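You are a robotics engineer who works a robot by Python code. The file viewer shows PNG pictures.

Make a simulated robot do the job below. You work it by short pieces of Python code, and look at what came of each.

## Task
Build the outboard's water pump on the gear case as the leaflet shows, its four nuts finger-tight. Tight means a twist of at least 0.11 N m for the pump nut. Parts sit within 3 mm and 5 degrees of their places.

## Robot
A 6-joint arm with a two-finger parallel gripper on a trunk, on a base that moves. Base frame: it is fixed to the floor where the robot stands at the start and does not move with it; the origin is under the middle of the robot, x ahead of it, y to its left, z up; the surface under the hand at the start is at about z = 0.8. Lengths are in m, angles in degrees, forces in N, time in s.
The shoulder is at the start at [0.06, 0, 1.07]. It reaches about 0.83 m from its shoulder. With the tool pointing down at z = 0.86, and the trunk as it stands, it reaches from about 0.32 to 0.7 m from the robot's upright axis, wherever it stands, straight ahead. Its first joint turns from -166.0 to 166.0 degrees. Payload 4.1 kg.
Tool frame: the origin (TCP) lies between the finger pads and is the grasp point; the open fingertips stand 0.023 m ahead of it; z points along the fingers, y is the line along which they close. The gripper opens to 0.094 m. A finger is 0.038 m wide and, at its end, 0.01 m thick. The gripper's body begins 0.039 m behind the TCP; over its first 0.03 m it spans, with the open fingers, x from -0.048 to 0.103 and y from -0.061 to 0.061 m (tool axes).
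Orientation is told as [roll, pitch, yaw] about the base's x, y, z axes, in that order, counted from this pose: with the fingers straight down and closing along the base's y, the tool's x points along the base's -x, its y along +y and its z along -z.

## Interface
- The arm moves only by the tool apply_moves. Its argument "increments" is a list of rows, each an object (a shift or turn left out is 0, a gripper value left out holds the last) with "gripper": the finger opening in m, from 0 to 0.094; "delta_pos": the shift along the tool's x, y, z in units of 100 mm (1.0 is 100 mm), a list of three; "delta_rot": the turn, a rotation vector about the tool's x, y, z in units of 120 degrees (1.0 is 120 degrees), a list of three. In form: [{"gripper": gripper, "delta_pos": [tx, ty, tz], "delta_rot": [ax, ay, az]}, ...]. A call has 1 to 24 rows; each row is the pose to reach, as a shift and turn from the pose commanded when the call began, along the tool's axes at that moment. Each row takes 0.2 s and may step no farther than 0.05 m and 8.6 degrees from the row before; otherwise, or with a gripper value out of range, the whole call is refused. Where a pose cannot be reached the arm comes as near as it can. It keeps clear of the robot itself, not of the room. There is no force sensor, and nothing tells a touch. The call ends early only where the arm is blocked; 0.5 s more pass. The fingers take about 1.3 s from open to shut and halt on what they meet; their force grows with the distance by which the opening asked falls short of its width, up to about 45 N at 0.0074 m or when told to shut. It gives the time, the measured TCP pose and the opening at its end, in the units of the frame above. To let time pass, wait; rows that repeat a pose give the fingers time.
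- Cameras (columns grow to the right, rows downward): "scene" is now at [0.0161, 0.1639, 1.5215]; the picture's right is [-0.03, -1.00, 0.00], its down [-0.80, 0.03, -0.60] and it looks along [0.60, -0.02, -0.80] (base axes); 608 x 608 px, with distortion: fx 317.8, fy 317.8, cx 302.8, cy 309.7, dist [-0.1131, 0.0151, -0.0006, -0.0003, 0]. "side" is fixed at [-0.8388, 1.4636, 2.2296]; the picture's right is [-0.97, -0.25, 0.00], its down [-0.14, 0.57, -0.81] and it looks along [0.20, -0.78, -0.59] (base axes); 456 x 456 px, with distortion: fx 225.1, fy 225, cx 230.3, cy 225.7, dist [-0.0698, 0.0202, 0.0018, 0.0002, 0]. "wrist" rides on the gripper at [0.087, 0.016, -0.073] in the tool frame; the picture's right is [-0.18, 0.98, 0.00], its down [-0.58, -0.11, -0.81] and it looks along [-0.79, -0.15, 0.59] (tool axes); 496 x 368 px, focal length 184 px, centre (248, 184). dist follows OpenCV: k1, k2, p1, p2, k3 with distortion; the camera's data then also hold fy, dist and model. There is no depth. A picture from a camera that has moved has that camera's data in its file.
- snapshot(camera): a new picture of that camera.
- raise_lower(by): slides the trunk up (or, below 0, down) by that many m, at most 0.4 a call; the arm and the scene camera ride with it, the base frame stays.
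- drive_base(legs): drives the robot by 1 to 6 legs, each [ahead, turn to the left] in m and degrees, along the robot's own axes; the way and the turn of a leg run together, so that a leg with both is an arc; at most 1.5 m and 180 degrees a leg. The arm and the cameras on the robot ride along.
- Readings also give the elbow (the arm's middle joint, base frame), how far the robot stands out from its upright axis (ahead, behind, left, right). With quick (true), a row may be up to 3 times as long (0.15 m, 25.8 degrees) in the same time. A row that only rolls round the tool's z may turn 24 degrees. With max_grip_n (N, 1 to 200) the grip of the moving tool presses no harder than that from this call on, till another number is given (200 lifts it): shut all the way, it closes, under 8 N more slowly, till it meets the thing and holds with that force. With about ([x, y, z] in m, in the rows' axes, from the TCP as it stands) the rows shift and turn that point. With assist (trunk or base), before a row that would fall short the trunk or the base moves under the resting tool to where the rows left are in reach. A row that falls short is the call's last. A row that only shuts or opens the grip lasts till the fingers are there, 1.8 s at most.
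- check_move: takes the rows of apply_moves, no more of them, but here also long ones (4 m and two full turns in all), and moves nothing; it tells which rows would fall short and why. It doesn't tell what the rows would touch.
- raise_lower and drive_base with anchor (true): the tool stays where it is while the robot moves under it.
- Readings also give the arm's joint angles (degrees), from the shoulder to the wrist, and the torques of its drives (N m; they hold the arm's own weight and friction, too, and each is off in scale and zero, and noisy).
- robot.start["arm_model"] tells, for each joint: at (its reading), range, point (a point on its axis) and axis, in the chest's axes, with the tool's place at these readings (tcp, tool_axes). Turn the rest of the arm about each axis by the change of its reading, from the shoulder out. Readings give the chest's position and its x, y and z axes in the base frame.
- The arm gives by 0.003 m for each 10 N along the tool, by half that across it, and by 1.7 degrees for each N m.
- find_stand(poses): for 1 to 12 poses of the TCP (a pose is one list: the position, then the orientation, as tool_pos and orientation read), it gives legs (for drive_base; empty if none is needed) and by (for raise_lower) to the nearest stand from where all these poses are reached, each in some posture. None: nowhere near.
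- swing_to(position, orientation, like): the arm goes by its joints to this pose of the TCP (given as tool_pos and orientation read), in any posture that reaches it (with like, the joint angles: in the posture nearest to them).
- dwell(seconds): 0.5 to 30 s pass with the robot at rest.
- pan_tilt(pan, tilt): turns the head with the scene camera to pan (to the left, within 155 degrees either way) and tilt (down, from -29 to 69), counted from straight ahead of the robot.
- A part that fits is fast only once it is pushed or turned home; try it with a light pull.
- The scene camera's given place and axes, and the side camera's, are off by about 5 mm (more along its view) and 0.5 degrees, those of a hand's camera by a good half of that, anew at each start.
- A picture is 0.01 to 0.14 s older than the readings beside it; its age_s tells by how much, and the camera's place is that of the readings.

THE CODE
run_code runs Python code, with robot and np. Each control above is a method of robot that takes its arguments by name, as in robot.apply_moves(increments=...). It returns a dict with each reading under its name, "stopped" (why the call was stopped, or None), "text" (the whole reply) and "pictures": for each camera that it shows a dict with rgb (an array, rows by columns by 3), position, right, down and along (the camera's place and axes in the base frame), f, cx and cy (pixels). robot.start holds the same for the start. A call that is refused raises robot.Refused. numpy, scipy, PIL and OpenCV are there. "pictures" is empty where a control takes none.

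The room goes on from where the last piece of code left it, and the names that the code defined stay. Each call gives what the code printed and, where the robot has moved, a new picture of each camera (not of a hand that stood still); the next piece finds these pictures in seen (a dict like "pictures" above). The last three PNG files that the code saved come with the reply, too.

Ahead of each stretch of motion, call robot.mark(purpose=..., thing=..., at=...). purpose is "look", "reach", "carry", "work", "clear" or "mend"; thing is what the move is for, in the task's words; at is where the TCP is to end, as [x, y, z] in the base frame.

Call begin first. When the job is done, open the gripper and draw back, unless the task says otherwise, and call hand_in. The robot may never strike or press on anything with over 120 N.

Request:
begin()

```text
The code runs in /workdir/runs/start0.
time: 0.0
tool_pos: [0.4221, 0.0734, 1.1239]
orientation: [-0.1, 0.0, 0.0]
gripper_width: 0.0937
joint angles: [-11.4, 1.0, 0.0, 108.8, 0.0, 70.2, 11.4]
joint torques: [-1.14, -9.91, -0.06, -7.55, 0.03, 0.08, 0.08]
elbow: [0.1025, 0.0097, 1.3817]
trunk travel left (down, up): [-0.5, 0.09]
robot x, y, heading: [0.0019, 0.0028, 0.1]
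stands out: [0.471, 0.255, 0.276, 0.268]
chest position: [0.0, -0.0009, 1.0703]
chest axes: [[1.0, 0.0, 0.0], [0.0, 1.0, -0.0001], [0.0, 0.0001, 1.0]]
head pan, tilt: [-1.9, 53.1]
at 0 s; pictures: scene, wrist, side
```

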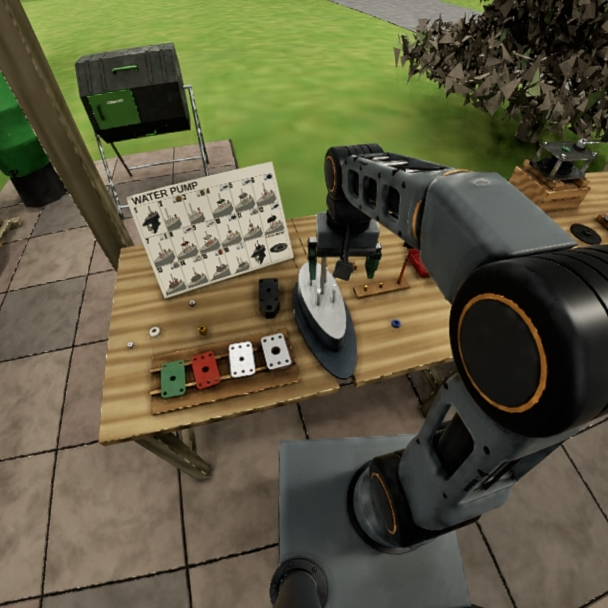

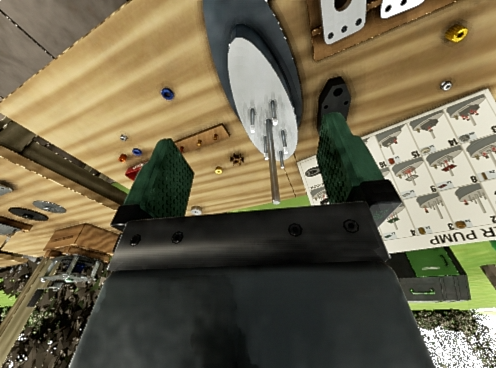

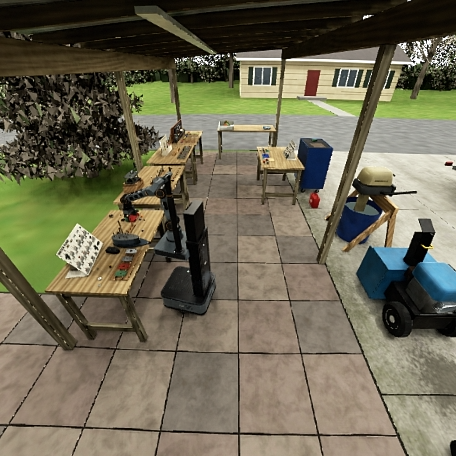

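```python
import cv2, os
from PIL import Image
s=robot.start
print({k:(v if k not in('pictures',) else None) for k,v in s.items()})
for k,p in s['pictures'].items():
    print(k,{a:(b if a!='rgb' else b.shape) for a,b in p.items()})
def crop(img,x0,y0,x1,y1,sc,name):
    c=img[y0:y1,x0:x1]
    c=cv2.resize(c,None,fx=sc,fy=sc,interpolation=cv2.INTER_CUBIC)
    Image.fromarray(c).save(name)
im=s['pictures']['scene']['rgb']
crop(im,115,150,305,305,6,'a.png')
crop(im,100,230,440,430,4,'b.png')
crop(s['pictures']['wrist']['rgb'],0,0,496,260,3,'c.png')
```

```text
{'stopped': None, 'text': 'time: 0.0\ntool_pos: [0.4221, 0.0734, 1.1239]\norientation: [-0.1, 0.0, 0.0]\ngripper_width: 0.0937\njoint angles: [-11.4, 1.0, 0.0, 108.8, 0.0, 70.2, 11.4]\njoint torques: [-1.14, -9.91, -0.06, -7.55, 0.03, 0.08, 0.08]\nelbow: [0.1025, 0.0097, 1.3817]\ntrunk travel left (down, up): [-0.5, 0.09]\nrobot x, y, heading: [0.0019, 0.0028, 0.1]\nstands out: [0.471, 0.255, 0.276, 0.268]\nchest position: [0.0, -0.0009, 1.0703]\nchest axes: [[1.0, 0.0, 0.0], [0.0, 1.0, -0.0001], [0.0, 0.0001, 1.0]]\nhead pan, tilt: [-1.9, 53.1]', 'time': 0.0, 'tool_pos': [0.4221, 0.0734, 1.1239], 'orientation': [-0.1, 0.0, 0.0], 'gripper_width': 0.0937, 'joint angles': [-11.4, 1.0, 0.0, 108.8, 0.0, 70.2, 11.4], 'joint torques': [-1.14, -9.91, -0.06, -7.55, 0.03, 0.08, 0.08], 'elbow': [0.1025, 0.0097, 1.3817], 'trunk travel left (down, up)': [-0.5, 0.09], 'robot x, y, heading': [0.0019, 0.0028, 0.1], 'stands out': [0.471, 0.255, 0.276, 0.268], 'chest position': [0.0, -0.0009, 1.0703], 'chest axes': [[1.0, 0.0, 0.0], [0.0, 1.0, -0.0001], [0.0, 0.0001, 1.0]], 'head pan, tilt': [-1.9, 53.1], 'pictures': None, 'arm_model': {'at': [-11.42, 0.98, 0.0, 108.83, 0.0, 70.18, 11.43], 'range': [[-164.0, 164.0], [-84.0, 118.0],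 [0.0, 0.0], [2.0, 147.0], [-164.0, 164.0], [-115.0, 115.0], [-172.0, 172.0]], 'point': [[0.06, -0.0001, -0.1608], [0.06, -0.0001, 0.0001], [0.0616, 0.0002, 0.0937], [0.1008, 0.0081, 0.3116], [0.2122, 0.0306, 0.3091], [0.4234, 0.0733, 0.2315], [0.4234, 0.0733, 0.1615]], 'axis': [[0.0, 0.0001, -1.0], [-0.1979, 0.9802, 0.0001], [0.0, 0.0, 0.0], [-0.1979, 0.9802, 0.0001], [0.9222, 0.1862, -0.339], [-0.1979, 0.9802, 0.0001], [0.0001, 0.0001, -1.0]], 'slides': [False, False, False, False, False, False, False], 'tcp': [0.4234, 0.0733, 0.0545], 'tool_axes': [[-1.0, 0.0004, -0.0001], [0.0004, 1.0, 0.0001], [0.0001, 0.0001, -1.0]]}}
scene {'position': array([0.0161, 0.1639, 1.5215]), 'right': array([-3.320e-02, -9.994e-01,  1.000e-04]), 'down': array([-0.7993,  0.0265, -0.6003]), 'along': array([ 0.6   , -0.02  , -0.7997]), 'f': 317.8, 'cx': 302.8, 'cy': 309.7, 'fy': 317.8, 'dist': array([-0.1131,  0.0151, -0.0006, -0.0003,  0.    ]), 'model': 'radial', 'age_s': 0.04, 'rgb': (608, 608, 3)}
wrist {'position': array([0.3363, 0.0897, 1.1975]), 'right': array([ 0.1841,  0.9828, -0.0012]), 'down': array([ 0.5802, -0.1077,  0.8074]), 'along': array([ 0.7934, -0.1494, -0.59  ]), 'f': 184.1, 'cx': 248.0, 'cy': 184.0, 'age_s': 0.049, 'rgb': (368, 496, 3)}
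side {'position': array([-0.8388,  1.4636,  2.2296]), 'right': array([-0.9693, -0.2457,  0.    ]), 'down': array([-0.1443,  0.5692, -0.8094]), 'along': array([ 0.1989, -0.7846, -0.5872]), 'f': 225.1, 'cx': 230.3, 'cy': 225.7, 'fy': 225.0, 'dist': array([-0.0698,  0.0202,  0.0018,  0.0002,  0.    ]), 'model': 'radial', 'age_s': 0.023, 'rgb': (456, 456, 3)}
at 0 s; pictures: a.png, b.png, c.png
```

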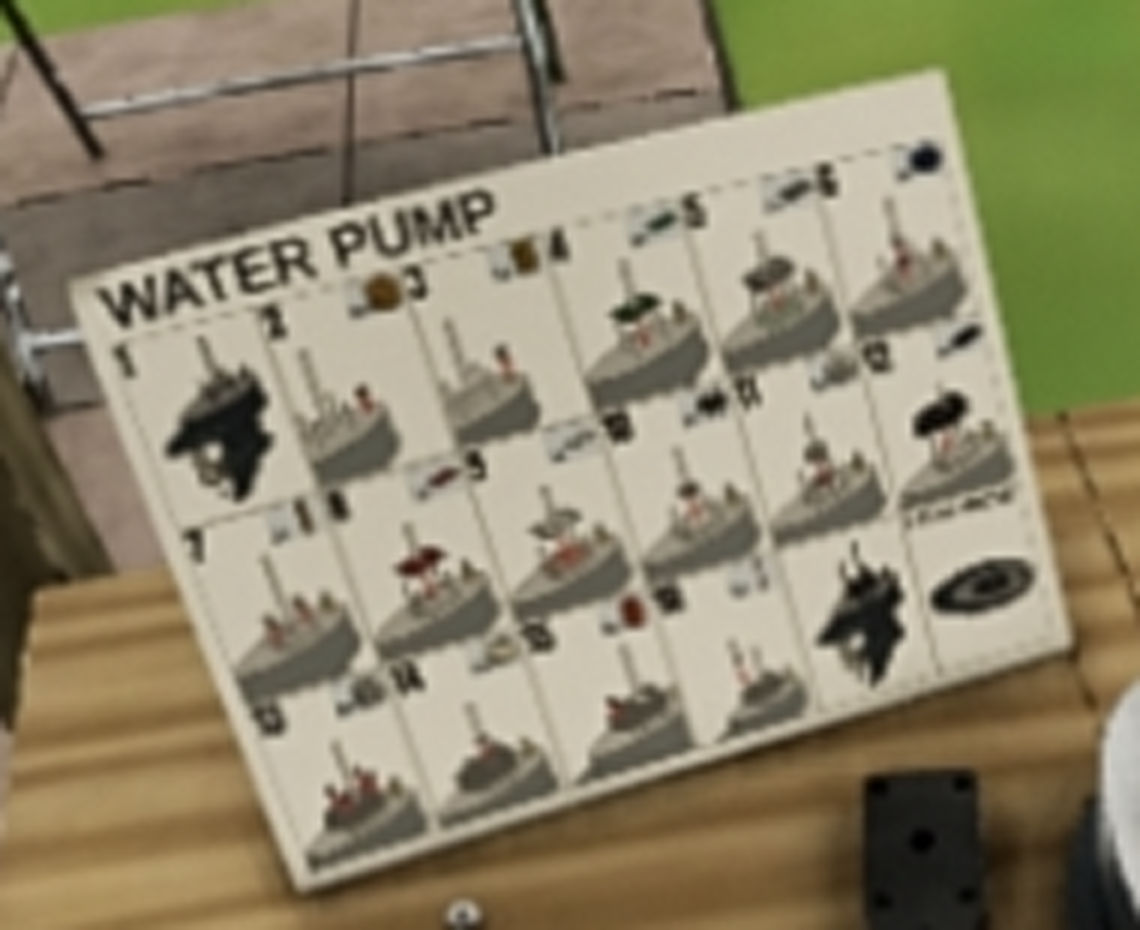

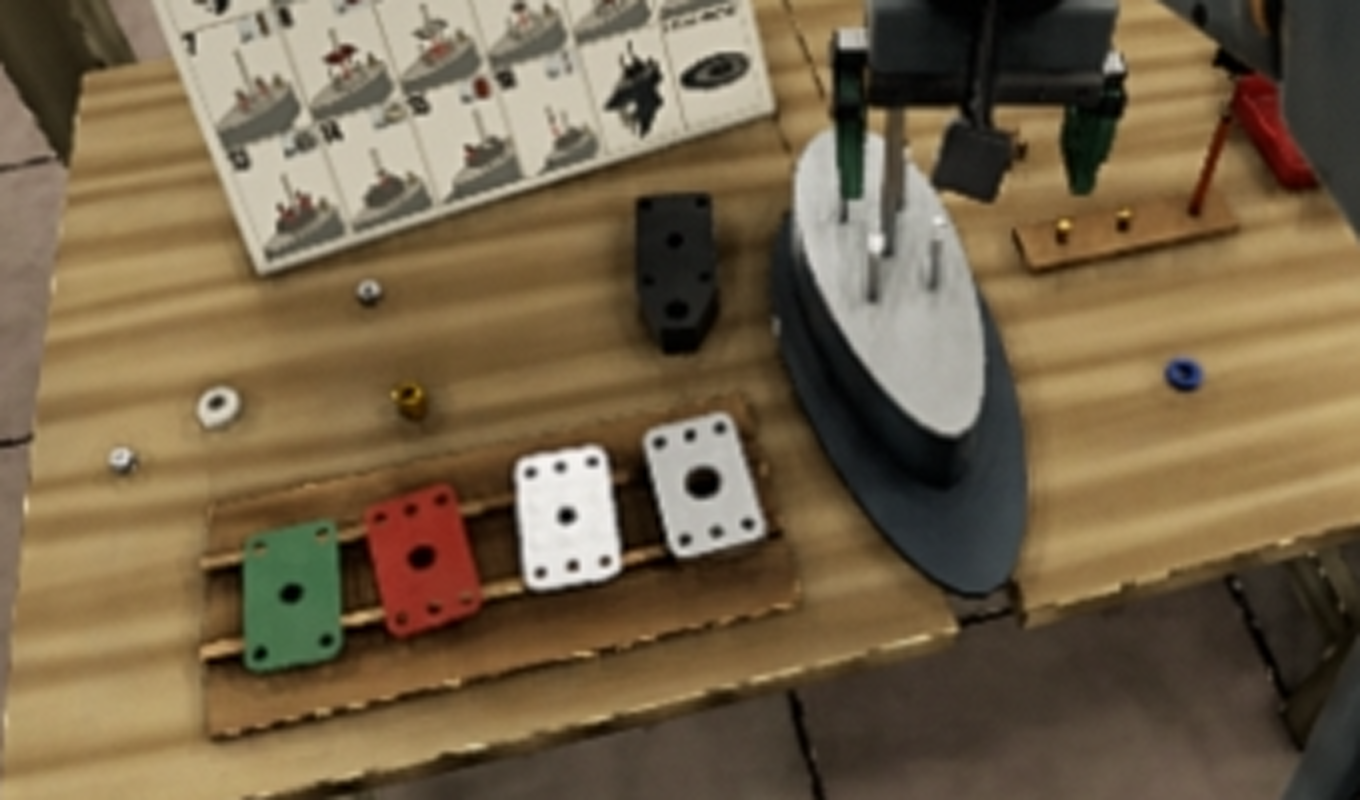

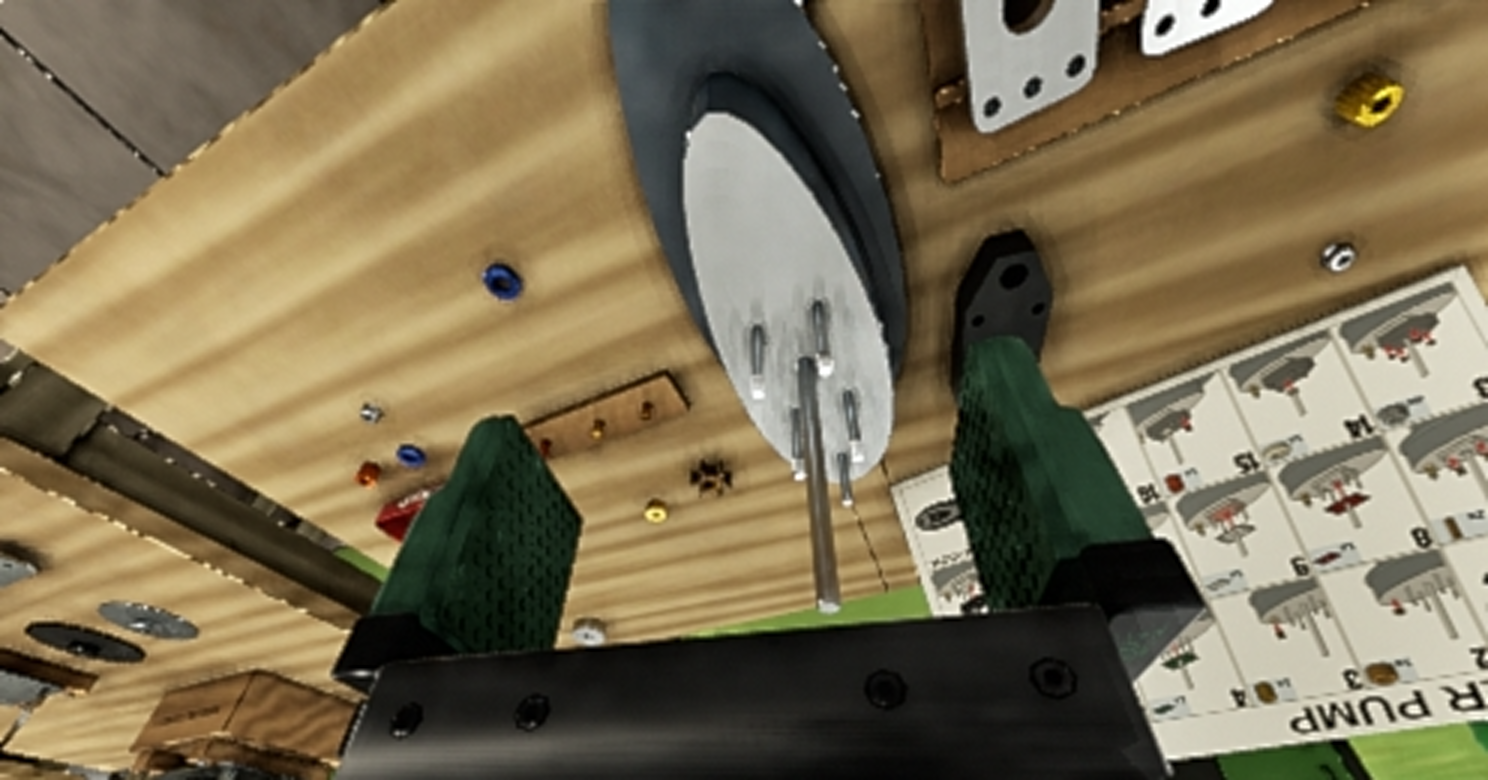

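```python
from scipy.spatial.transform import Rotation as Rot, Slerp
from scipy.optimize import least_squares
np.set_printoptions(precision=4,suppress=True,linewidth=150)
R0=np.diag([-1.,1,-1])
def o2R(o): return Rot.from_euler('xyz',o,degrees=True).as_matrix()@R0
def R2o(R): return Rot.from_matrix(R@R0.T).as_euler('xyz',degrees=True)
def camR(p):
    M=np.array([p['right'],p['down'],p['along']],float).T
    U,_,V=np.linalg.svd(M); return U@V
def Kd(p):
    K=np.array([[p['f'],0,p['cx']],[0,p.get('fy',p['f']),p['cy']],[0,0,1.]])
    return K,np.array(p.get('dist',np.zeros(5)),float)
def ray(p,uv):
    K,d=Kd(p)
    n=cv2.undistortPointsIter(np.array([[uv]],float),K,d,None,None,(3,50,1e-9))[0,0]
    v=camR(p)@np.array([n[0],n[1],1]); return np.array(p['position'],float),v/np.linalg.norm(v)
def proj(p,X):
    K,d=Kd(p); X=np.atleast_2d(np.array(X,float))
    Xc=(X-np.array(p['position']))@camR(p)
    uv,_=cv2.projectPoints(Xc,np.zeros(3),np.zeros(3),K,d); return uv[:,0].squeeze()
def onz(p,uv,z):
    o,v=ray(p,uv); return o+v*(z-o[2])/v[2]
def tri(*obs):
    A=np.zeros((3,3));b=np.zeros(3);rs=[]
    for p,uv in obs:
        o,v=ray(p,uv);M=np.eye(3)-np.outer(v,v);A+=M;b+=M@o;rs.append((o,M))
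    X=np.linalg.solve(A,b); return X,np.array([np.linalg.norm(M@(X-o)) for o,M in rs])
S0=s['pictures']['scene'];W0=s['pictures']['wrist']
def b2(u,v): return (100+(u+.5)/4-.5,230+(v+.5)/4-.5)
def c2(u,v): return ((u+.5)/3-.5,(v+.5)/3-.5)
for n,a,b in [('blue',(1184,372),(503,282)),('nut',(369,291),(1341,258)),('yel',(408,395),(1380,102)),('leafBL',(261,274),(1463,267)),('leafBR',(775,114),(893,487)),('plate',(703,482),(1025,8)),('plateh',(720,428),(992,106)),('hous',(677,310),(1015,275)),('rackc',(1030,270),(667,371)),('stud',(876,243),(824,367)),('studbase',(873,298),(818,303)),('dowel',(1064,225),(647,408))]:
    print(n,tri((S0,b2(*a)),(W0,c2(*b))))
print(onz(S0,(127,197),1.0),onz(S0,(272,162),1.0))
print(tri((S0,(127,197)),(s['pictures']['side'],(56,254))))
```

```text
blue (array([ 0.4998, -0.1109,  0.8125]), array([0.0053, 0.0053]))
nut (array([0.6068, 0.4756, 0.7884]), array([0.0021, 0.0021]))
yel (array([0.5028, 0.4262, 0.802 ]), array([0.0016, 0.0016]))
leafBL (array([0.6259, 0.5621, 0.7917]), array([0.0039, 0.0039]))
leafBR (array([0.7945, 0.1676, 0.7824]), array([0.0064, 0.0064]))
plate (array([0.4266, 0.2204, 0.8019]), array([0.0011, 0.0011]))
plateh (array([0.4651, 0.2095, 0.8056]), array([0.0011, 0.0011]))
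hous (array([0.5717, 0.2431, 0.7989]), array([0.001, 0.001]))
rackc (array([ 0.59  , -0.0172,  0.8152]), array([0.0061, 0.0061]))
stud (array([0.5941, 0.1006, 0.8406]), array([0.0007, 0.0007]))
studbase (array([0.5513, 0.1027, 0.8299]), array([0.0021, 0.0021]))
dowel (array([ 0.5803, -0.0278,  0.873 ]), array([0.0025, 0.0025]))
[0.8468 0.6636 1.    ] [1.0156 0.2316 1.    ]
(array([0.7592, 0.607 , 1.0662]), array([0.0095, 0.0095]))
at 0 s; pictures: none, as the robot has not moved
```

```python
def leafpts(q):
    x,y,yaw,tilt,w,h=q
    r=np.array([np.sin(yaw),-np.cos(yaw),0]); f=np.array([np.cos(yaw),np.sin(yaw),0])
    up=f*np.sin(tilt)+np.array([0,0,1])*np.cos(tilt)
    BL=np.array([x,y,0.8]); return np.array([BL,BL+w*r,BL+w*r+h*up,BL+h*up])
uv=np.array([(165,298.3),(293.6,258),(271.8,161.4),(126.5,196.5)])
r=least_squares(lambda q:(proj(S0,leafpts(q))-uv).ravel(),[.62,.55,.35,.6,.42,.29]);print(r.x,r.fun);LP=leafpts(r.x);print(LP)
for uv in [(100,444),(121,248),(340,388),(450,358)]: print(onz(S0,uv,0.8))
Rt=o2R(s['orientation']); 
WC_p=Rt.T@(W0['position']-np.array(s['tool_pos'])); WC_R=Rt.T@camR(W0); print(WC_p,WC_R)
def wcam(pos,R):
    M=R@WC_R; return dict(position=np.array(pos)+R@WC_p,right=M[:,0],down=M[:,1],along=M[:,2],f=184.1,cx=248.,cy=184.)
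print(robot.check_move.__doc__)
```

```text
[0.6144 0.5551 0.3758 0.5469 0.416  0.2998] [ 0.1084 -0.2693  0.1771  0.1934 -0.1182 -0.0584 -0.1368  0.1305]
[[0.6144 0.5551 0.8   ]
 [0.7671 0.1682 0.8   ]
 [0.9121 0.2254 1.0561]
 [0.7594 0.6123 1.0561]]
[0.1905 0.6195 0.8   ]
[0.8475 0.7716 0.8   ]
[0.3182 0.0639 0.8   ]
[ 0.3867 -0.2335  0.8   ]
[ 0.0858  0.0162 -0.0736] [[-0.1841 -0.5801 -0.7934]
 [ 0.9829 -0.1091 -0.1483]
 [-0.0005 -0.8072  0.5903]]
None
at 0 s; pictures: none, as the robot has not moved
```

```python
for n,a in dict(imp=(712,476),yel=(656,511),cup=(590,632),nut=(371,411),blue2=(410,455),red=(369,473),blue=(503,282),nutL=(1341,258),yelL=(1380,102)).items(): print(n,onz(W0,c2(*a),0.808))
for n,a in dict(white=(217,406),nut=(121,459),nut2=(369,291),yel=(408,395),green=(291,593),red=(421,557),wear=(567,515),base=(703,482),hous=(675,240),blue=(1184,372)).items(): print(n,onz(S0,b2(*a),0.81))
cur=dict(pos=np.array(s['tool_pos']),R=o2R(s['orientation']))
def TR(yaw,pitch=0,roll=0):
    # pitch>0: fingers lean forward (along heading yaw)
    return Rot.from_euler('z',yaw,degrees=True).as_matrix()@Rot.from_euler('y',-pitch,degrees=True).as_matrix()@Rot.from_euler('x',roll,degrees=True).as_matrix()@R0
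n=np.cross(LP[1]-LP[0],LP[3]-LP[0]);n/=np.linalg.norm(n);print(n)
for pitch,cp in [(25,(0.60,0.33,1.07)),(30,(0.60,0.33,1.05)),(20,(0.60,0.33,1.10))]:
    R=TR(32,pitch); pos=np.array(cp)-R@WC_p
    print(pitch,pos,'dist',n@(np.array(cp)-LP[0]),'tip',n@(pos+R@[0,0,.023]-LP[0]));print(proj(wcam(pos,R),LP))
    print(robot.find_stand(poses=[list(pos)+list(R2o(R))])['text'])
```

```text
imp [ 0.7252 -0.0174  0.808 ]
yel [ 0.7667 -0.0895  0.808 ]
cup [ 1.0137 -0.2722  0.808 ]
nut [ 0.5903 -0.2951  0.808 ]
blue2 [ 0.644  -0.2965  0.808 ]
red [ 0.6584 -0.3532  0.808 ]
blue [ 0.5055 -0.1186  0.808 ]
nutL [0.5962 0.4587 0.808 ]
yelL [0.5018 0.4225 0.808 ]
white [0.4901 0.5549 0.81  ]
nut [0.4491 0.6122 0.81  ]
nut2 [0.5869 0.4655 0.81  ]
yel [0.4956 0.4224 0.81  ]
green [0.3505 0.4741 0.81  ]
red [0.3739 0.3957 0.81  ]
wear [0.4013 0.3063 0.81  ]
base [0.4228 0.2206 0.81  ]
hous [0.6271 0.2449 0.81  ]
blue [ 0.4971 -0.107   0.81  ]
[-0.7945 -0.3135  0.52  ]
25 [0.7009 0.374  1.0395] dist 0.22240750000391488 tip 0.09359876252072635
[[ 464.1387 -125.9746]
 [ -55.9817 -113.5082]
 [  84.4575  223.9661]
 [ 391.0528  199.9237]]
legs: [[0.0, 76.0], [0.3092, 0.0], [0.0, -76.0]]
by: 0.0
30 [0.7028 0.3752 1.0291] dist 0.2120067079977519 tip 0.0852975353028657
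[[ 498.8153 -174.4477]
 [-123.4582 -157.5272]
 [  84.1201  225.3192]
 [ 390.4722  196.4207]]
legs: [[0.0, 71.6], [0.2372, 0.0], [0.0, -71.6]]
by: 0.0
20 [0.6983 0.3724 1.0602] dist 0.2380086880131593 tip 0.10806159797899509
[[433.5258 -90.2277]
 [ -0.3339 -81.6268]
 [ 87.6163 215.1403]
 [389.0815 196.5844]]
legs: [[0.0, 45.0], [0.2121, 0.0], [0.0, -30.0]]
by: 0.0
at 0 s; pictures: scene, wrist, side
```

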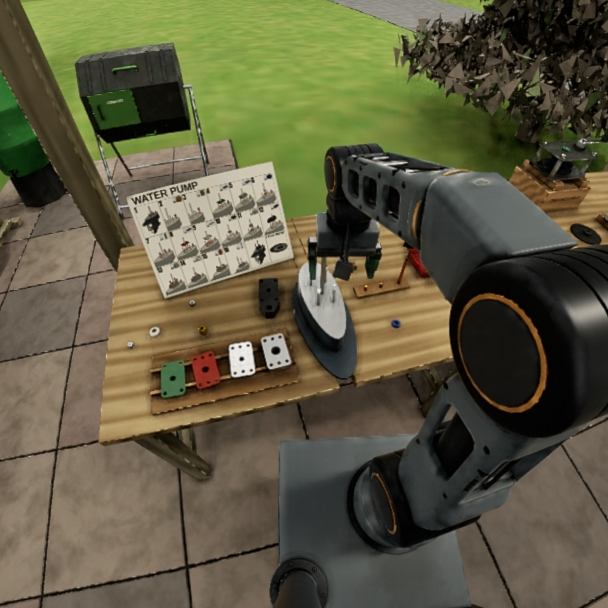

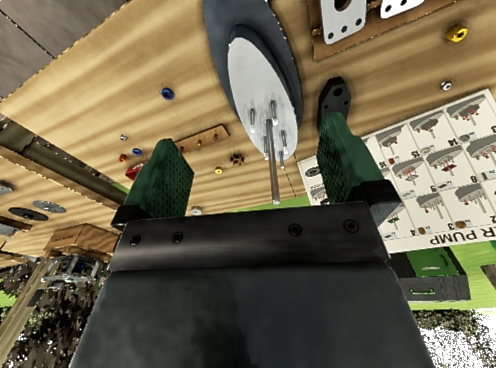

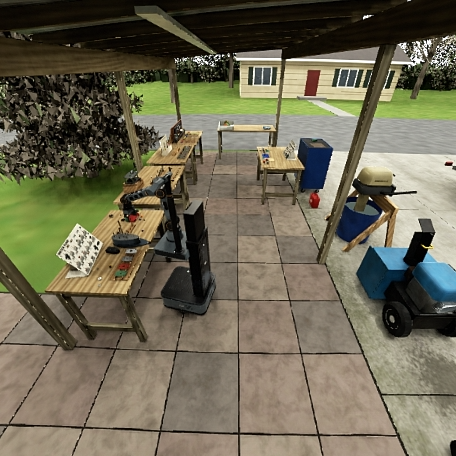

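```python
AM=s['arm_model'];q0=np.array(AM['at']);PT=np.array(AM['point']);AX=np.array(AM['axis']);RG=np.array(AM['range'])
def fk(q,full=False):
    R=np.eye(3);t=np.zeros(3);pts=[]
    for i in range(7):
        pts.append(R@PT[i]+t)
        if i==2: continue
        Ri=Rot.from_rotvec(AX[i]/np.linalg.norm(AX[i])*np.radians(q[i]-q0[i])).as_matrix()
        t=t+R@(PT[i]-Ri@PT[i]);R=R@Ri
    out=(R@np.array(AM['tcp'])+t,R@np.array(AM['tool_axes']).T)
    return out+(np.array(pts),) if full else out
last=s
def ik(pos,R,chest=None,cyaw=None,qi=None):
    chest=np.array(last['chest position']) if chest is None else np.array(chest)
    C=np.array(last['chest axes']).T if cyaw is None else Rot.from_euler('z',cyaw,degrees=True).as_matrix()
    p=C.T@(np.array(pos)-chest);Rr=C.T@R
    qi=np.array(last['joint angles']) if qi is None else np.array(qi)
    idx=[0,1,3,4,5,6]
    def f(x):
        q=np.zeros(7);q[idx]=x;a,b=fk(q)
        return np.r_[(a-p)*1000,Rot.from_matrix(b@Rr.T).as_rotvec()*300]
    r=least_squares(f,np.clip(qi[idx],RG[idx,0]+.1,RG[idx,1]-.1),bounds=(RG[idx,0],RG[idx,1]))
    q=np.zeros(7);q[idx]=r.x
    return q.round(1),round(float(np.linalg.norm(r.fun)),1)
print(np.linalg.norm(PT[3]-PT[1]),np.linalg.norm(PT[5]-PT[3]),np.linalg.norm(np.array(AM['tcp'])-PT[5]))
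for pitch,cp in [(25,(0.60,0.33,1.07)),(30,(0.60,0.33,1.05)),(35,(0.60,0.33,1.05)),(40,(0.60,0.33,1.05)),(45,(0.60,0.33,1.05))]:
    R=TR(32,pitch); pos=np.array(cp)-R@WC_p
    print(pitch,pos,ik(pos,R))
for r_ in [.6,.65,.7,.72,.75,.78]:
    print(r_,[ik((r_,0,.82),TR(0,p),chest=(0,0,z)) for p,z in [(0,1.07),(0,0.97),(15,1.0)]])
```

```text
0.3142676088940761 0.33872970049879003 0.17700000000000002
25 [0.7009 0.374  1.0395] (array([-30.1,  72.5,   0. ,  12.8,   0.8,  67.5,  -2. ]), 23.7)
30 [0.7028 0.3752 1.0291] (array([-30.1,  73.8,   0. ,  12.8,   1.1,  62.4,  -2.1]), 11.2)
35 [0.704  0.3759 1.0389] (array([-30.1,  73.4,   0. ,  12.8,   1.3,  58.7,  -2.3]), 1.4)
40 [0.7044 0.3762 1.0487] (array([-30. ,  62.8,   0. ,  32.7,   1.8,  44.5,  -2.8]), 0.0)
45 [0.7042 0.376  1.0586] (array([-30. ,  57.7,   0. ,  42.2,   2.5,  35.1,  -3.4]), 0.0)
0.6 [(array([-0. , 56.2,  0. , 79.7,  0. , 44.1, -0. ]), 0.0), (array([-0. , 44.9,  0. , 81. ,  0. , 54. , -0. ]), 0.0), (array([-0. , 41.7,  0. , 94.4, -0. , 28.8,  0. ]), 0.0)]
0.65 [(array([-0. , 65. ,  0. , 61.7,  0. , 53.3, -0. ]), 0.0), (array([-0. , 54.5,  0. , 63.3,  0. , 62.2, -0. ]), 0.0), (array([-0. , 49.3,  0. , 79.9, -0. , 35.8, -0. ]), 0.0)]
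0.7 [(array([-0. , 80.1,  0. , 31.6,  0. , 68.3, -0. ]), 0.0), (array([-0. , 69.3,  0. , 35.2,  0. , 75.5, -0. ]), 0.0), (array([-0. , 58.8,  0. , 61.8, -0. , 44.5, -0. ]), 0.0)]
0.72 [(array([-0. , 89.7,  0. , 12.8,  0. , 76.6, -0. ]), 9.5), (array([-0. , 81. ,  0. , 12.8,  0. , 85.6, -0. ]), 6.5), (array([-0. , 63.6,  0. , 52.5, -0. , 48.9, -0. ]), 0.0)]
0.75 [(array([-0. , 89.5,  0. , 12.8,  0. , 74.3, -0. ]), 35.3), (array([-0. , 81.1,  0. , 12.8,  0. , 83. , -0. ]), 32.3), (array([-0. , 74.4,  0. , 31.5, -0. , 59. , -0. ]), 0.0)]
0.78 [(array([-0. , 89.4,  0. , 12.8,  0. , 72. , -0. ]), 61.1), (array([-0. , 81.2,  0. , 12.8,  0. , 80.4, -0. ]), 58.2), (array([-0. , 84.3,  0. , 12.8,  0. , 66.2, -0. ]), 18.5)]
at 0 s; pictures: none, as the robot has not moved
```

```python
SD=s['pictures']['side']
crop(SD['rgb'],35,165,235,355,6,'a.png')
for z in (.6,.7,.75,.8): print(z,onz(S0,(280,441),z),onz(S0,(410,435),z),onz(S0,(470,600),z))
print(proj(SD,[[0,0,0],[0,0,.3],[.06,0,1.07],[.06,0,.91],[.06,0,.75],[.19,.62,.8],[.32,.06,.8]]))
```

```text
0.6 [0.2481 0.2202 0.6   ] [ 0.2479 -0.1516  0.6   ] [-0.1553 -0.2223  0.6   ]
0.7 [0.2229 0.2141 0.7   ] [ 0.2228 -0.1174  0.7   ] [-0.1367 -0.1804  0.7   ]
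0.75 [0.2103 0.211  0.75  ] [ 0.2102 -0.1003  0.75  ] [-0.1274 -0.1594  0.75  ]
0.8 [0.1977 0.208  0.8   ] [ 0.1976 -0.0831  0.8   ] [-0.1181 -0.1385  0.8   ]
[[191.723  298.096 ]
 [188.8508 281.273 ]
 [173.2168 223.0297]
 [175.7435 236.9528]
 [178.081  249.6871]
 [128.0397 294.2211]
 [150.3325 245.371 ]]
at 0 s; pictures: a.png
```

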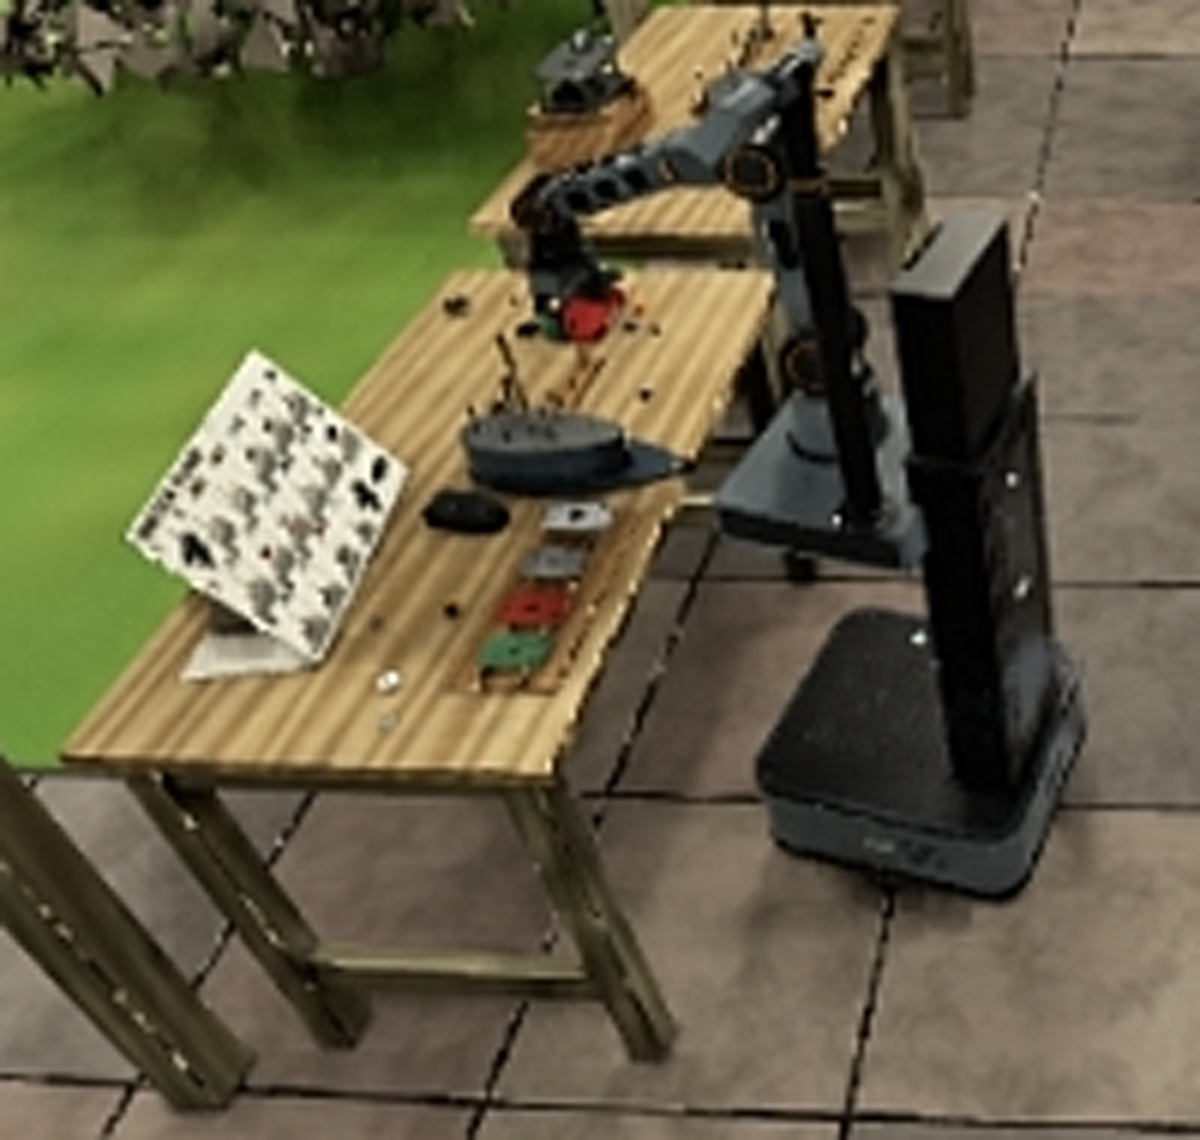

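```python
def a6(u,v): return (35+(u+.5)/6-.5,165+(v+.5)/6-.5)
print(tri((S0,(280,441)),(SD,a6(717,497))))
print(tri((S0,(100,443)),(SD,a6(552,768))))
print(tri((S0,(121,248)),(SD,a6(65,753))))
for z in (.86,.9): print(z,onz(S0,(280,441),z),onz(S0,(410,435),z))
E=np.array([onz(S0,uv,0.8) for uv in [(100,442),(200,419),(300,396),(400,368),(450,356)]]);print(E)
k=np.polyfit(E[:,1],E[:,0],1);print(k,np.degrees(np.arctan(-k[0])))
print('base front',onz(SD,a6(760,770),0.28),onz(SD,a6(850,612),0.28))
```

```text
(array([0.1676, 0.2011, 0.9278]), array([0.0021, 0.0021]))
(array([0.1952, 0.6161, 0.8118]), array([0.0056, 0.0056]))
(array([0.8502, 0.7707, 0.806 ]), array([0.0064, 0.0064]))
0.86 [0.1826 0.2043 0.86  ] [ 0.1825 -0.0626  0.86  ]
0.9 [0.1726 0.2019 0.9   ] [ 0.1725 -0.0489  0.9   ]
[[ 0.195   0.6209  0.8   ]
 [ 0.2505  0.3929  0.8   ]
 [ 0.3014  0.161   0.8   ]
 [ 0.365  -0.0937  0.8   ]
 [ 0.3926 -0.2353  0.8   ]]
[-0.2322  0.3402] 13.0729553981099
base front [0.2307 0.2056 0.28  ] [ 0.2398 -0.1845  0.28  ]
at 0 s; pictures: none, as the robot has not moved
```

```python
LOG=[]
def brief(r):
    print('t',r['time'],'pos',r['tool_pos'],'ori',r['orientation'],'w',r['gripper_width'],'stopped',r['stopped']);print('  q',r['joint angles'],'tau',r['joint torques'],'chest',r['chest position'])
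robot.mark(purpose='look',thing='leaflet',at=[0.513,0.179,1.124])
last=robot.drive_base(legs=[[0.11,13.0]]);print(last['text'])
```

```text
time: 1.4
tool_pos: [0.5051, 0.1786, 1.1238]
orientation: [0.0, 0.0, 12.9]
gripper_width: 0.0937
joint angles: [-11.5, 1.0, 0.0, 108.8, 0.0, 70.2, 11.5]
joint torques: [-0.8, -9.85, -0.14, -7.41, 0.06, 0.06, 0.1]
elbow: [0.2061, 0.0439, 1.3815]
trunk travel left (down, up): [-0.5, 0.09]
robot x, y, heading: [0.1084, 0.0162, 12.7]
stands out: [0.472, 0.264, 0.277, 0.268]
chest position: [0.1077, 0.0114, 1.0695]
chest axes: [[0.9751, 0.2218, -0.0004], [-0.2218, 0.9751, -0.0002], [0.0003, 0.0003, 1.0]]
head pan, tilt: [-1.9, 53.1]
at 1 s; pictures: scene, wrist, side
```

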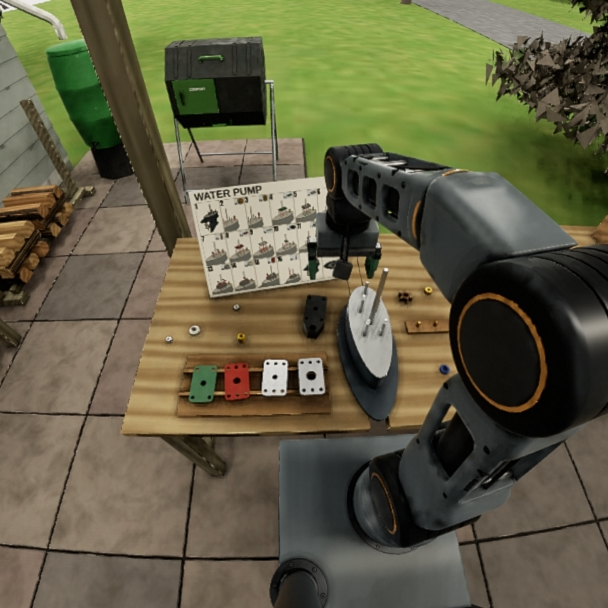

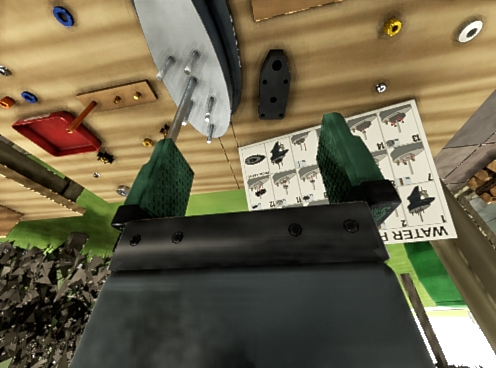

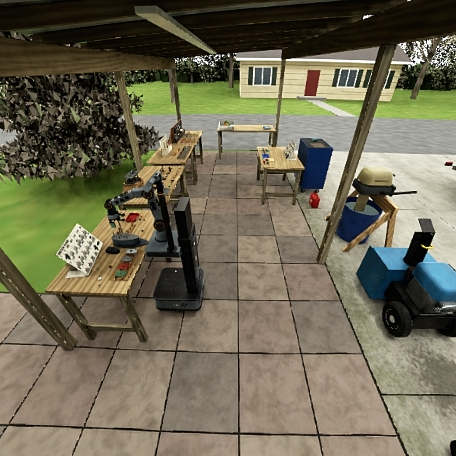

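```python
S1=seen['scene'];W1=seen['wrist']
cmd=dict(pos=np.array(last['tool_pos'])+[0,0,0.0003],R=TR(12.85),g=0.094)
def mkrows(wps,vmax=0.045,wmax=8.0,blend=0.03,ease=True,start=None):
    """wps: list of (pos,R,grip or None) in the base frame; rounded corners, eased ends"""
    st=start or cmd
    P=[st['pos']];Rs=[st['R']];G=[st['g']]
    for w in wps:
        P.append(np.array(w[0],float));Rs.append(Rs[-1] if w[1] is None else w[1]);G.append(G[-1] if len(w)<3 or w[2] is None else w[2])
    P=np.array(P);RR=Rot.from_matrix(np.array(Rs))
    d=[max(np.linalg.norm(P[i+1]-P[i])/vmax,np.degrees((RR[i].inv()*RR[i+1]).magnitude())/wmax,1e-3) for i in range(len(P)-1)]
    T=np.r_[0,np.cumsum(d)];sl=Slerp(T,RR)
    L=lambda t:np.array([np.interp(t,T,P[:,k]) for k in range(3)])
    def at(t):
        p=L(t)
        for i in range(1,len(P)-1):
            h=min(blend/vmax,d[i-1]/2,d[i]/2)
            if h>0 and abs(t-T[i])<h:
                u=(t-T[i]+h)/(2*h);p=(1-u)**2*L(T[i]-h)+2*u*(1-u)*P[i]+u*u*L(T[i]+h)
        return p,sl(min(max(t,0),T[-1])).as_matrix(),float(np.interp(t,T,G))
    n=int(np.ceil(T[-1]-1e-6))
    if ease and T[-1]>0.7:
        n=int(np.ceil(T[-1]+0.9));w=np.ones(n);w[0]=0.6;w[-1]=0.5
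    else: n=max(n,1);w=np.ones(n)
    ts=np.cumsum(w)/w.sum()*T[-1]
    return [at(t) for t in ts]
def send(rows,**kw):
    global last
    k=0
    while k<len(rows):
        rem=len(rows)-k; m=rem if rem<=24 else int(np.ceil(rem/np.ceil(rem/24)))
        ch=rows[k:k+m];k+=m
        inc=[dict(gripper=float(np.clip(g,0,0.094)),delta_pos=[float(x) for x in cmd['R'].T@(p-cmd['pos'])*10],delta_rot=[float(x) for x in Rot.from_matrix(cmd['R'].T@R).as_rotvec(degrees=True)/120]) for p,R,g in ch]
        last=robot.apply_moves(increments=inc,**kw)
        cmd.update(pos=ch[-1][0].copy(),R=ch[-1][1].copy(),g=ch[-1][2])
        e=np.array(last['tool_pos'])-cmd['pos'];er=Rot.from_matrix(o2R(last['orientation'])@cmd['R'].T).as_rotvec(degrees=True)
        LOG.append(dict(cmd=dict(cmd),r={a:b for a,b in last.items() if a!='pictures'},e=e,er=er))
        print('t %.1f'%last['time'],'cmd',cmd['pos'],'err mm',(e*1000).round(1),'deg',er.round(1),'w',last['gripper_width'],'chest z',last['chest position'][2],'stopped',last['stopped'])
        if last['stopped']:
            print(last['text']);raise RuntimeError('stopped')
    return last
def chk(rows):
    q=np.array(last['joint angles']);worst=0;Q=[]
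    for p,R,g in rows:
        q,e=ik(p,R,qi=q);worst=max(worst,e);Q.append(q)
    Q=np.array(Q);print('rows',len(rows),'ik worst',worst,'qmin',Q.min(0),'qmax',Q.max(0));return worst<1
def go(wps,vmax=0.045,wmax=8.0,blend=0.03,ease=True,**kw):
    rows=mkrows(wps,vmax,wmax,blend,ease)
    assert chk(rows),'reach'
    return send(rows,**kw)
upL=(LP[3]-LP[0])/np.linalg.norm(LP[3]-LP[0]);BC=(LP[0]+LP[1])/2
def readpose(h,pitch=30,depth=.175):
    R=TR(32.1,pitch); c=BC+h*upL; M=R@WC_R
    return c-M@np.array([0,(62-184)/184.1,1])*depth-R@WC_p,R
for h in (.222,.137,.052):
    p,R=readpose(h);print(p,ik(p,R),[round(n@(p+R@np.array(v)-LP[0]),3) for v in [(-.019,-.055,.023),(-.019,.055,.023),(-.048,-.061,-.039),(-.048,.061,-.039)]])
```

```text
[0.7579 0.3754 1.1035] (array([-17.6,  49.4,   0. ,  44.7,   1. ,  55.9,  -2. ]), 0.0) [np.float64(0.063), np.float64(0.08), np.float64(0.102), np.float64(0.121)]
[0.7167 0.3591 1.0309] (array([-18.3,  40.8,   0. ,  72.1,   0.8,  37.1,  -1.5]), 0.0) [np.float64(0.063), np.float64(0.08), np.float64(0.102), np.float64(0.121)]
[0.6756 0.3429 0.9583] (array([-19.2,  38.8,   0. ,  89. ,   0.2,  22.1,  -0.3]), 0.0) [np.float64(0.063), np.float64(0.08), np.float64(0.102), np.float64(0.121)]
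at 1 s; pictures: none, as the robot has not moved
```

```python
RD=[]
p,R=readpose(.222,depth=.17)
print(proj(wcam(p,R),[LP[0]+.222*upL,LP[1]+.222*upL]))
robot.mark(purpose='look',thing='leaflet',at=list(p))
r=go([(p,R,0.05)]);RD.append(r['pictures'])
print(r['pictures'].keys())
def flipshow(p,name,sc=3,y1=230):
    c=cv2.resize(p['rgb'][:y1][::-1,::-1],None,fx=sc,fy=sc,interpolation=cv2.INTER_CUBIC);Image.fromarray(c).save(name)
flipshow(r['pictures']['wrist'],'a.png')
```

```text
[[463.1611  47.6538]
 [ 13.9744  77.604 ]]
rows 9 ik worst 0 qmin [-17.6   4.2   0.   42.5  -0.4  54.8  -2. ] qmax [-12.5  51.    0.  105.4   1.   68.1  11. ]
t 3.7 cmd [0.7619 0.3775 1.0997] err mm [-4.8  0.1  0.4] deg [-0.2  0.1  0.1] w 0.0502 chest z 1.0695 stopped None
dict_keys([])
Traceback (most recent call last):
  File "code10", line 10, in <module>
    flipshow(r['pictures']['wrist'],'a.png')
             ~~~~~~~~~~~~~^^^^^^^^^
KeyError: 'wrist'
at 4 s; pictures: scene, wrist, side
```

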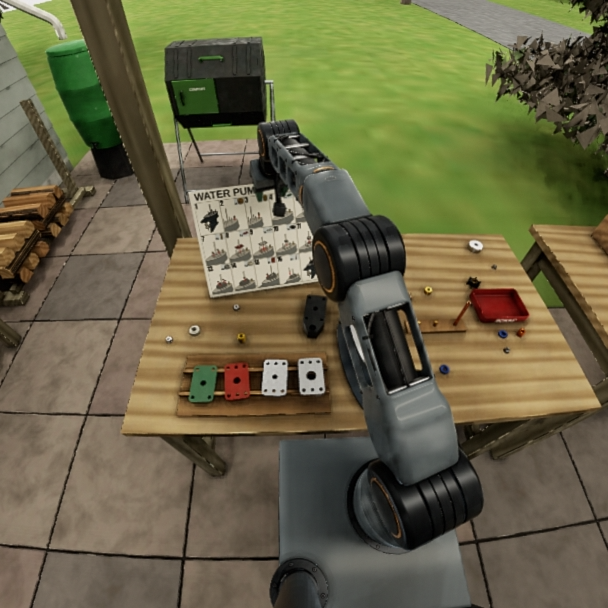

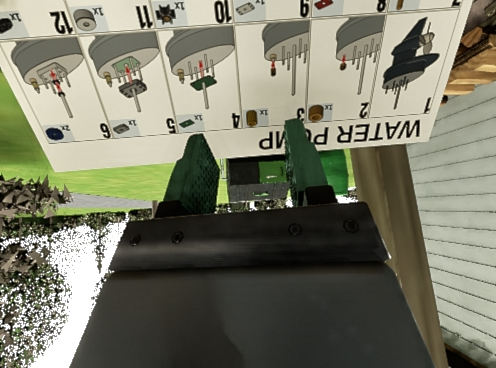

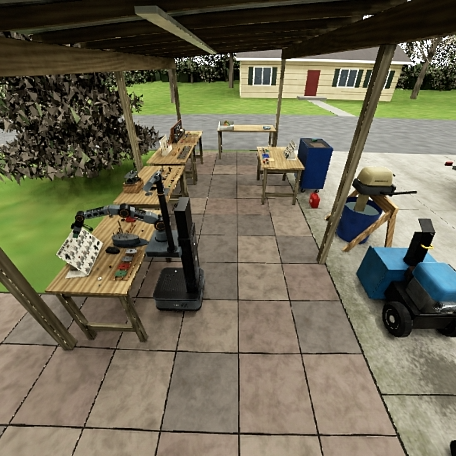

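```python
print(last['text'])
RD=[dict(seen)]
S2=seen['scene']
def flipcrop(p,x0,y0,x1,y1,sc,name):
    c=cv2.resize(p['rgb'][y0:y1,x0:x1][::-1,::-1],None,fx=sc,fy=sc,interpolation=cv2.INTER_CUBIC);Image.fromarray(c).save(name)
flipcrop(seen['wrist'],220,0,470,150,6,'a.png');flipcrop(seen['wrist'],0,0,250,160,6,'b.png')
crop(S2['rgb'],400,225,560,390,7,'c.png')
```

```text
time: 3.7
tool_pos: [0.7571, 0.3776, 1.1001]
orientation: [-0.1, -29.8, 32.2]
gripper_width: 0.0502
joint angles: [-17.8, 49.6, 0.0, 44.9, 0.8, 55.6, -1.8]
joint torques: [-0.85, -22.78, 0.07, -7.98, 0.06, -0.57, 0.06]
elbow: [0.3914, 0.156, 1.2446]
joints allow a turn about the tool's z of: [170.0, -170.0]
trunk travel left (down, up): [-0.5, 0.09]
robot x, y, heading: [0.1081, 0.0162, 12.7]
stands out: [0.752, 0.264, 0.276, 0.268]
chest position: [0.1073, 0.0109, 1.0695]
chest axes: [[0.9751, 0.2219, 0.0001], [-0.2219, 0.9751, 0.0], [-0.0001, 0.0, 1.0]]
head pan, tilt: [-1.9, 53.1]
at 4 s; pictures: a.png, b.png, c.png
```

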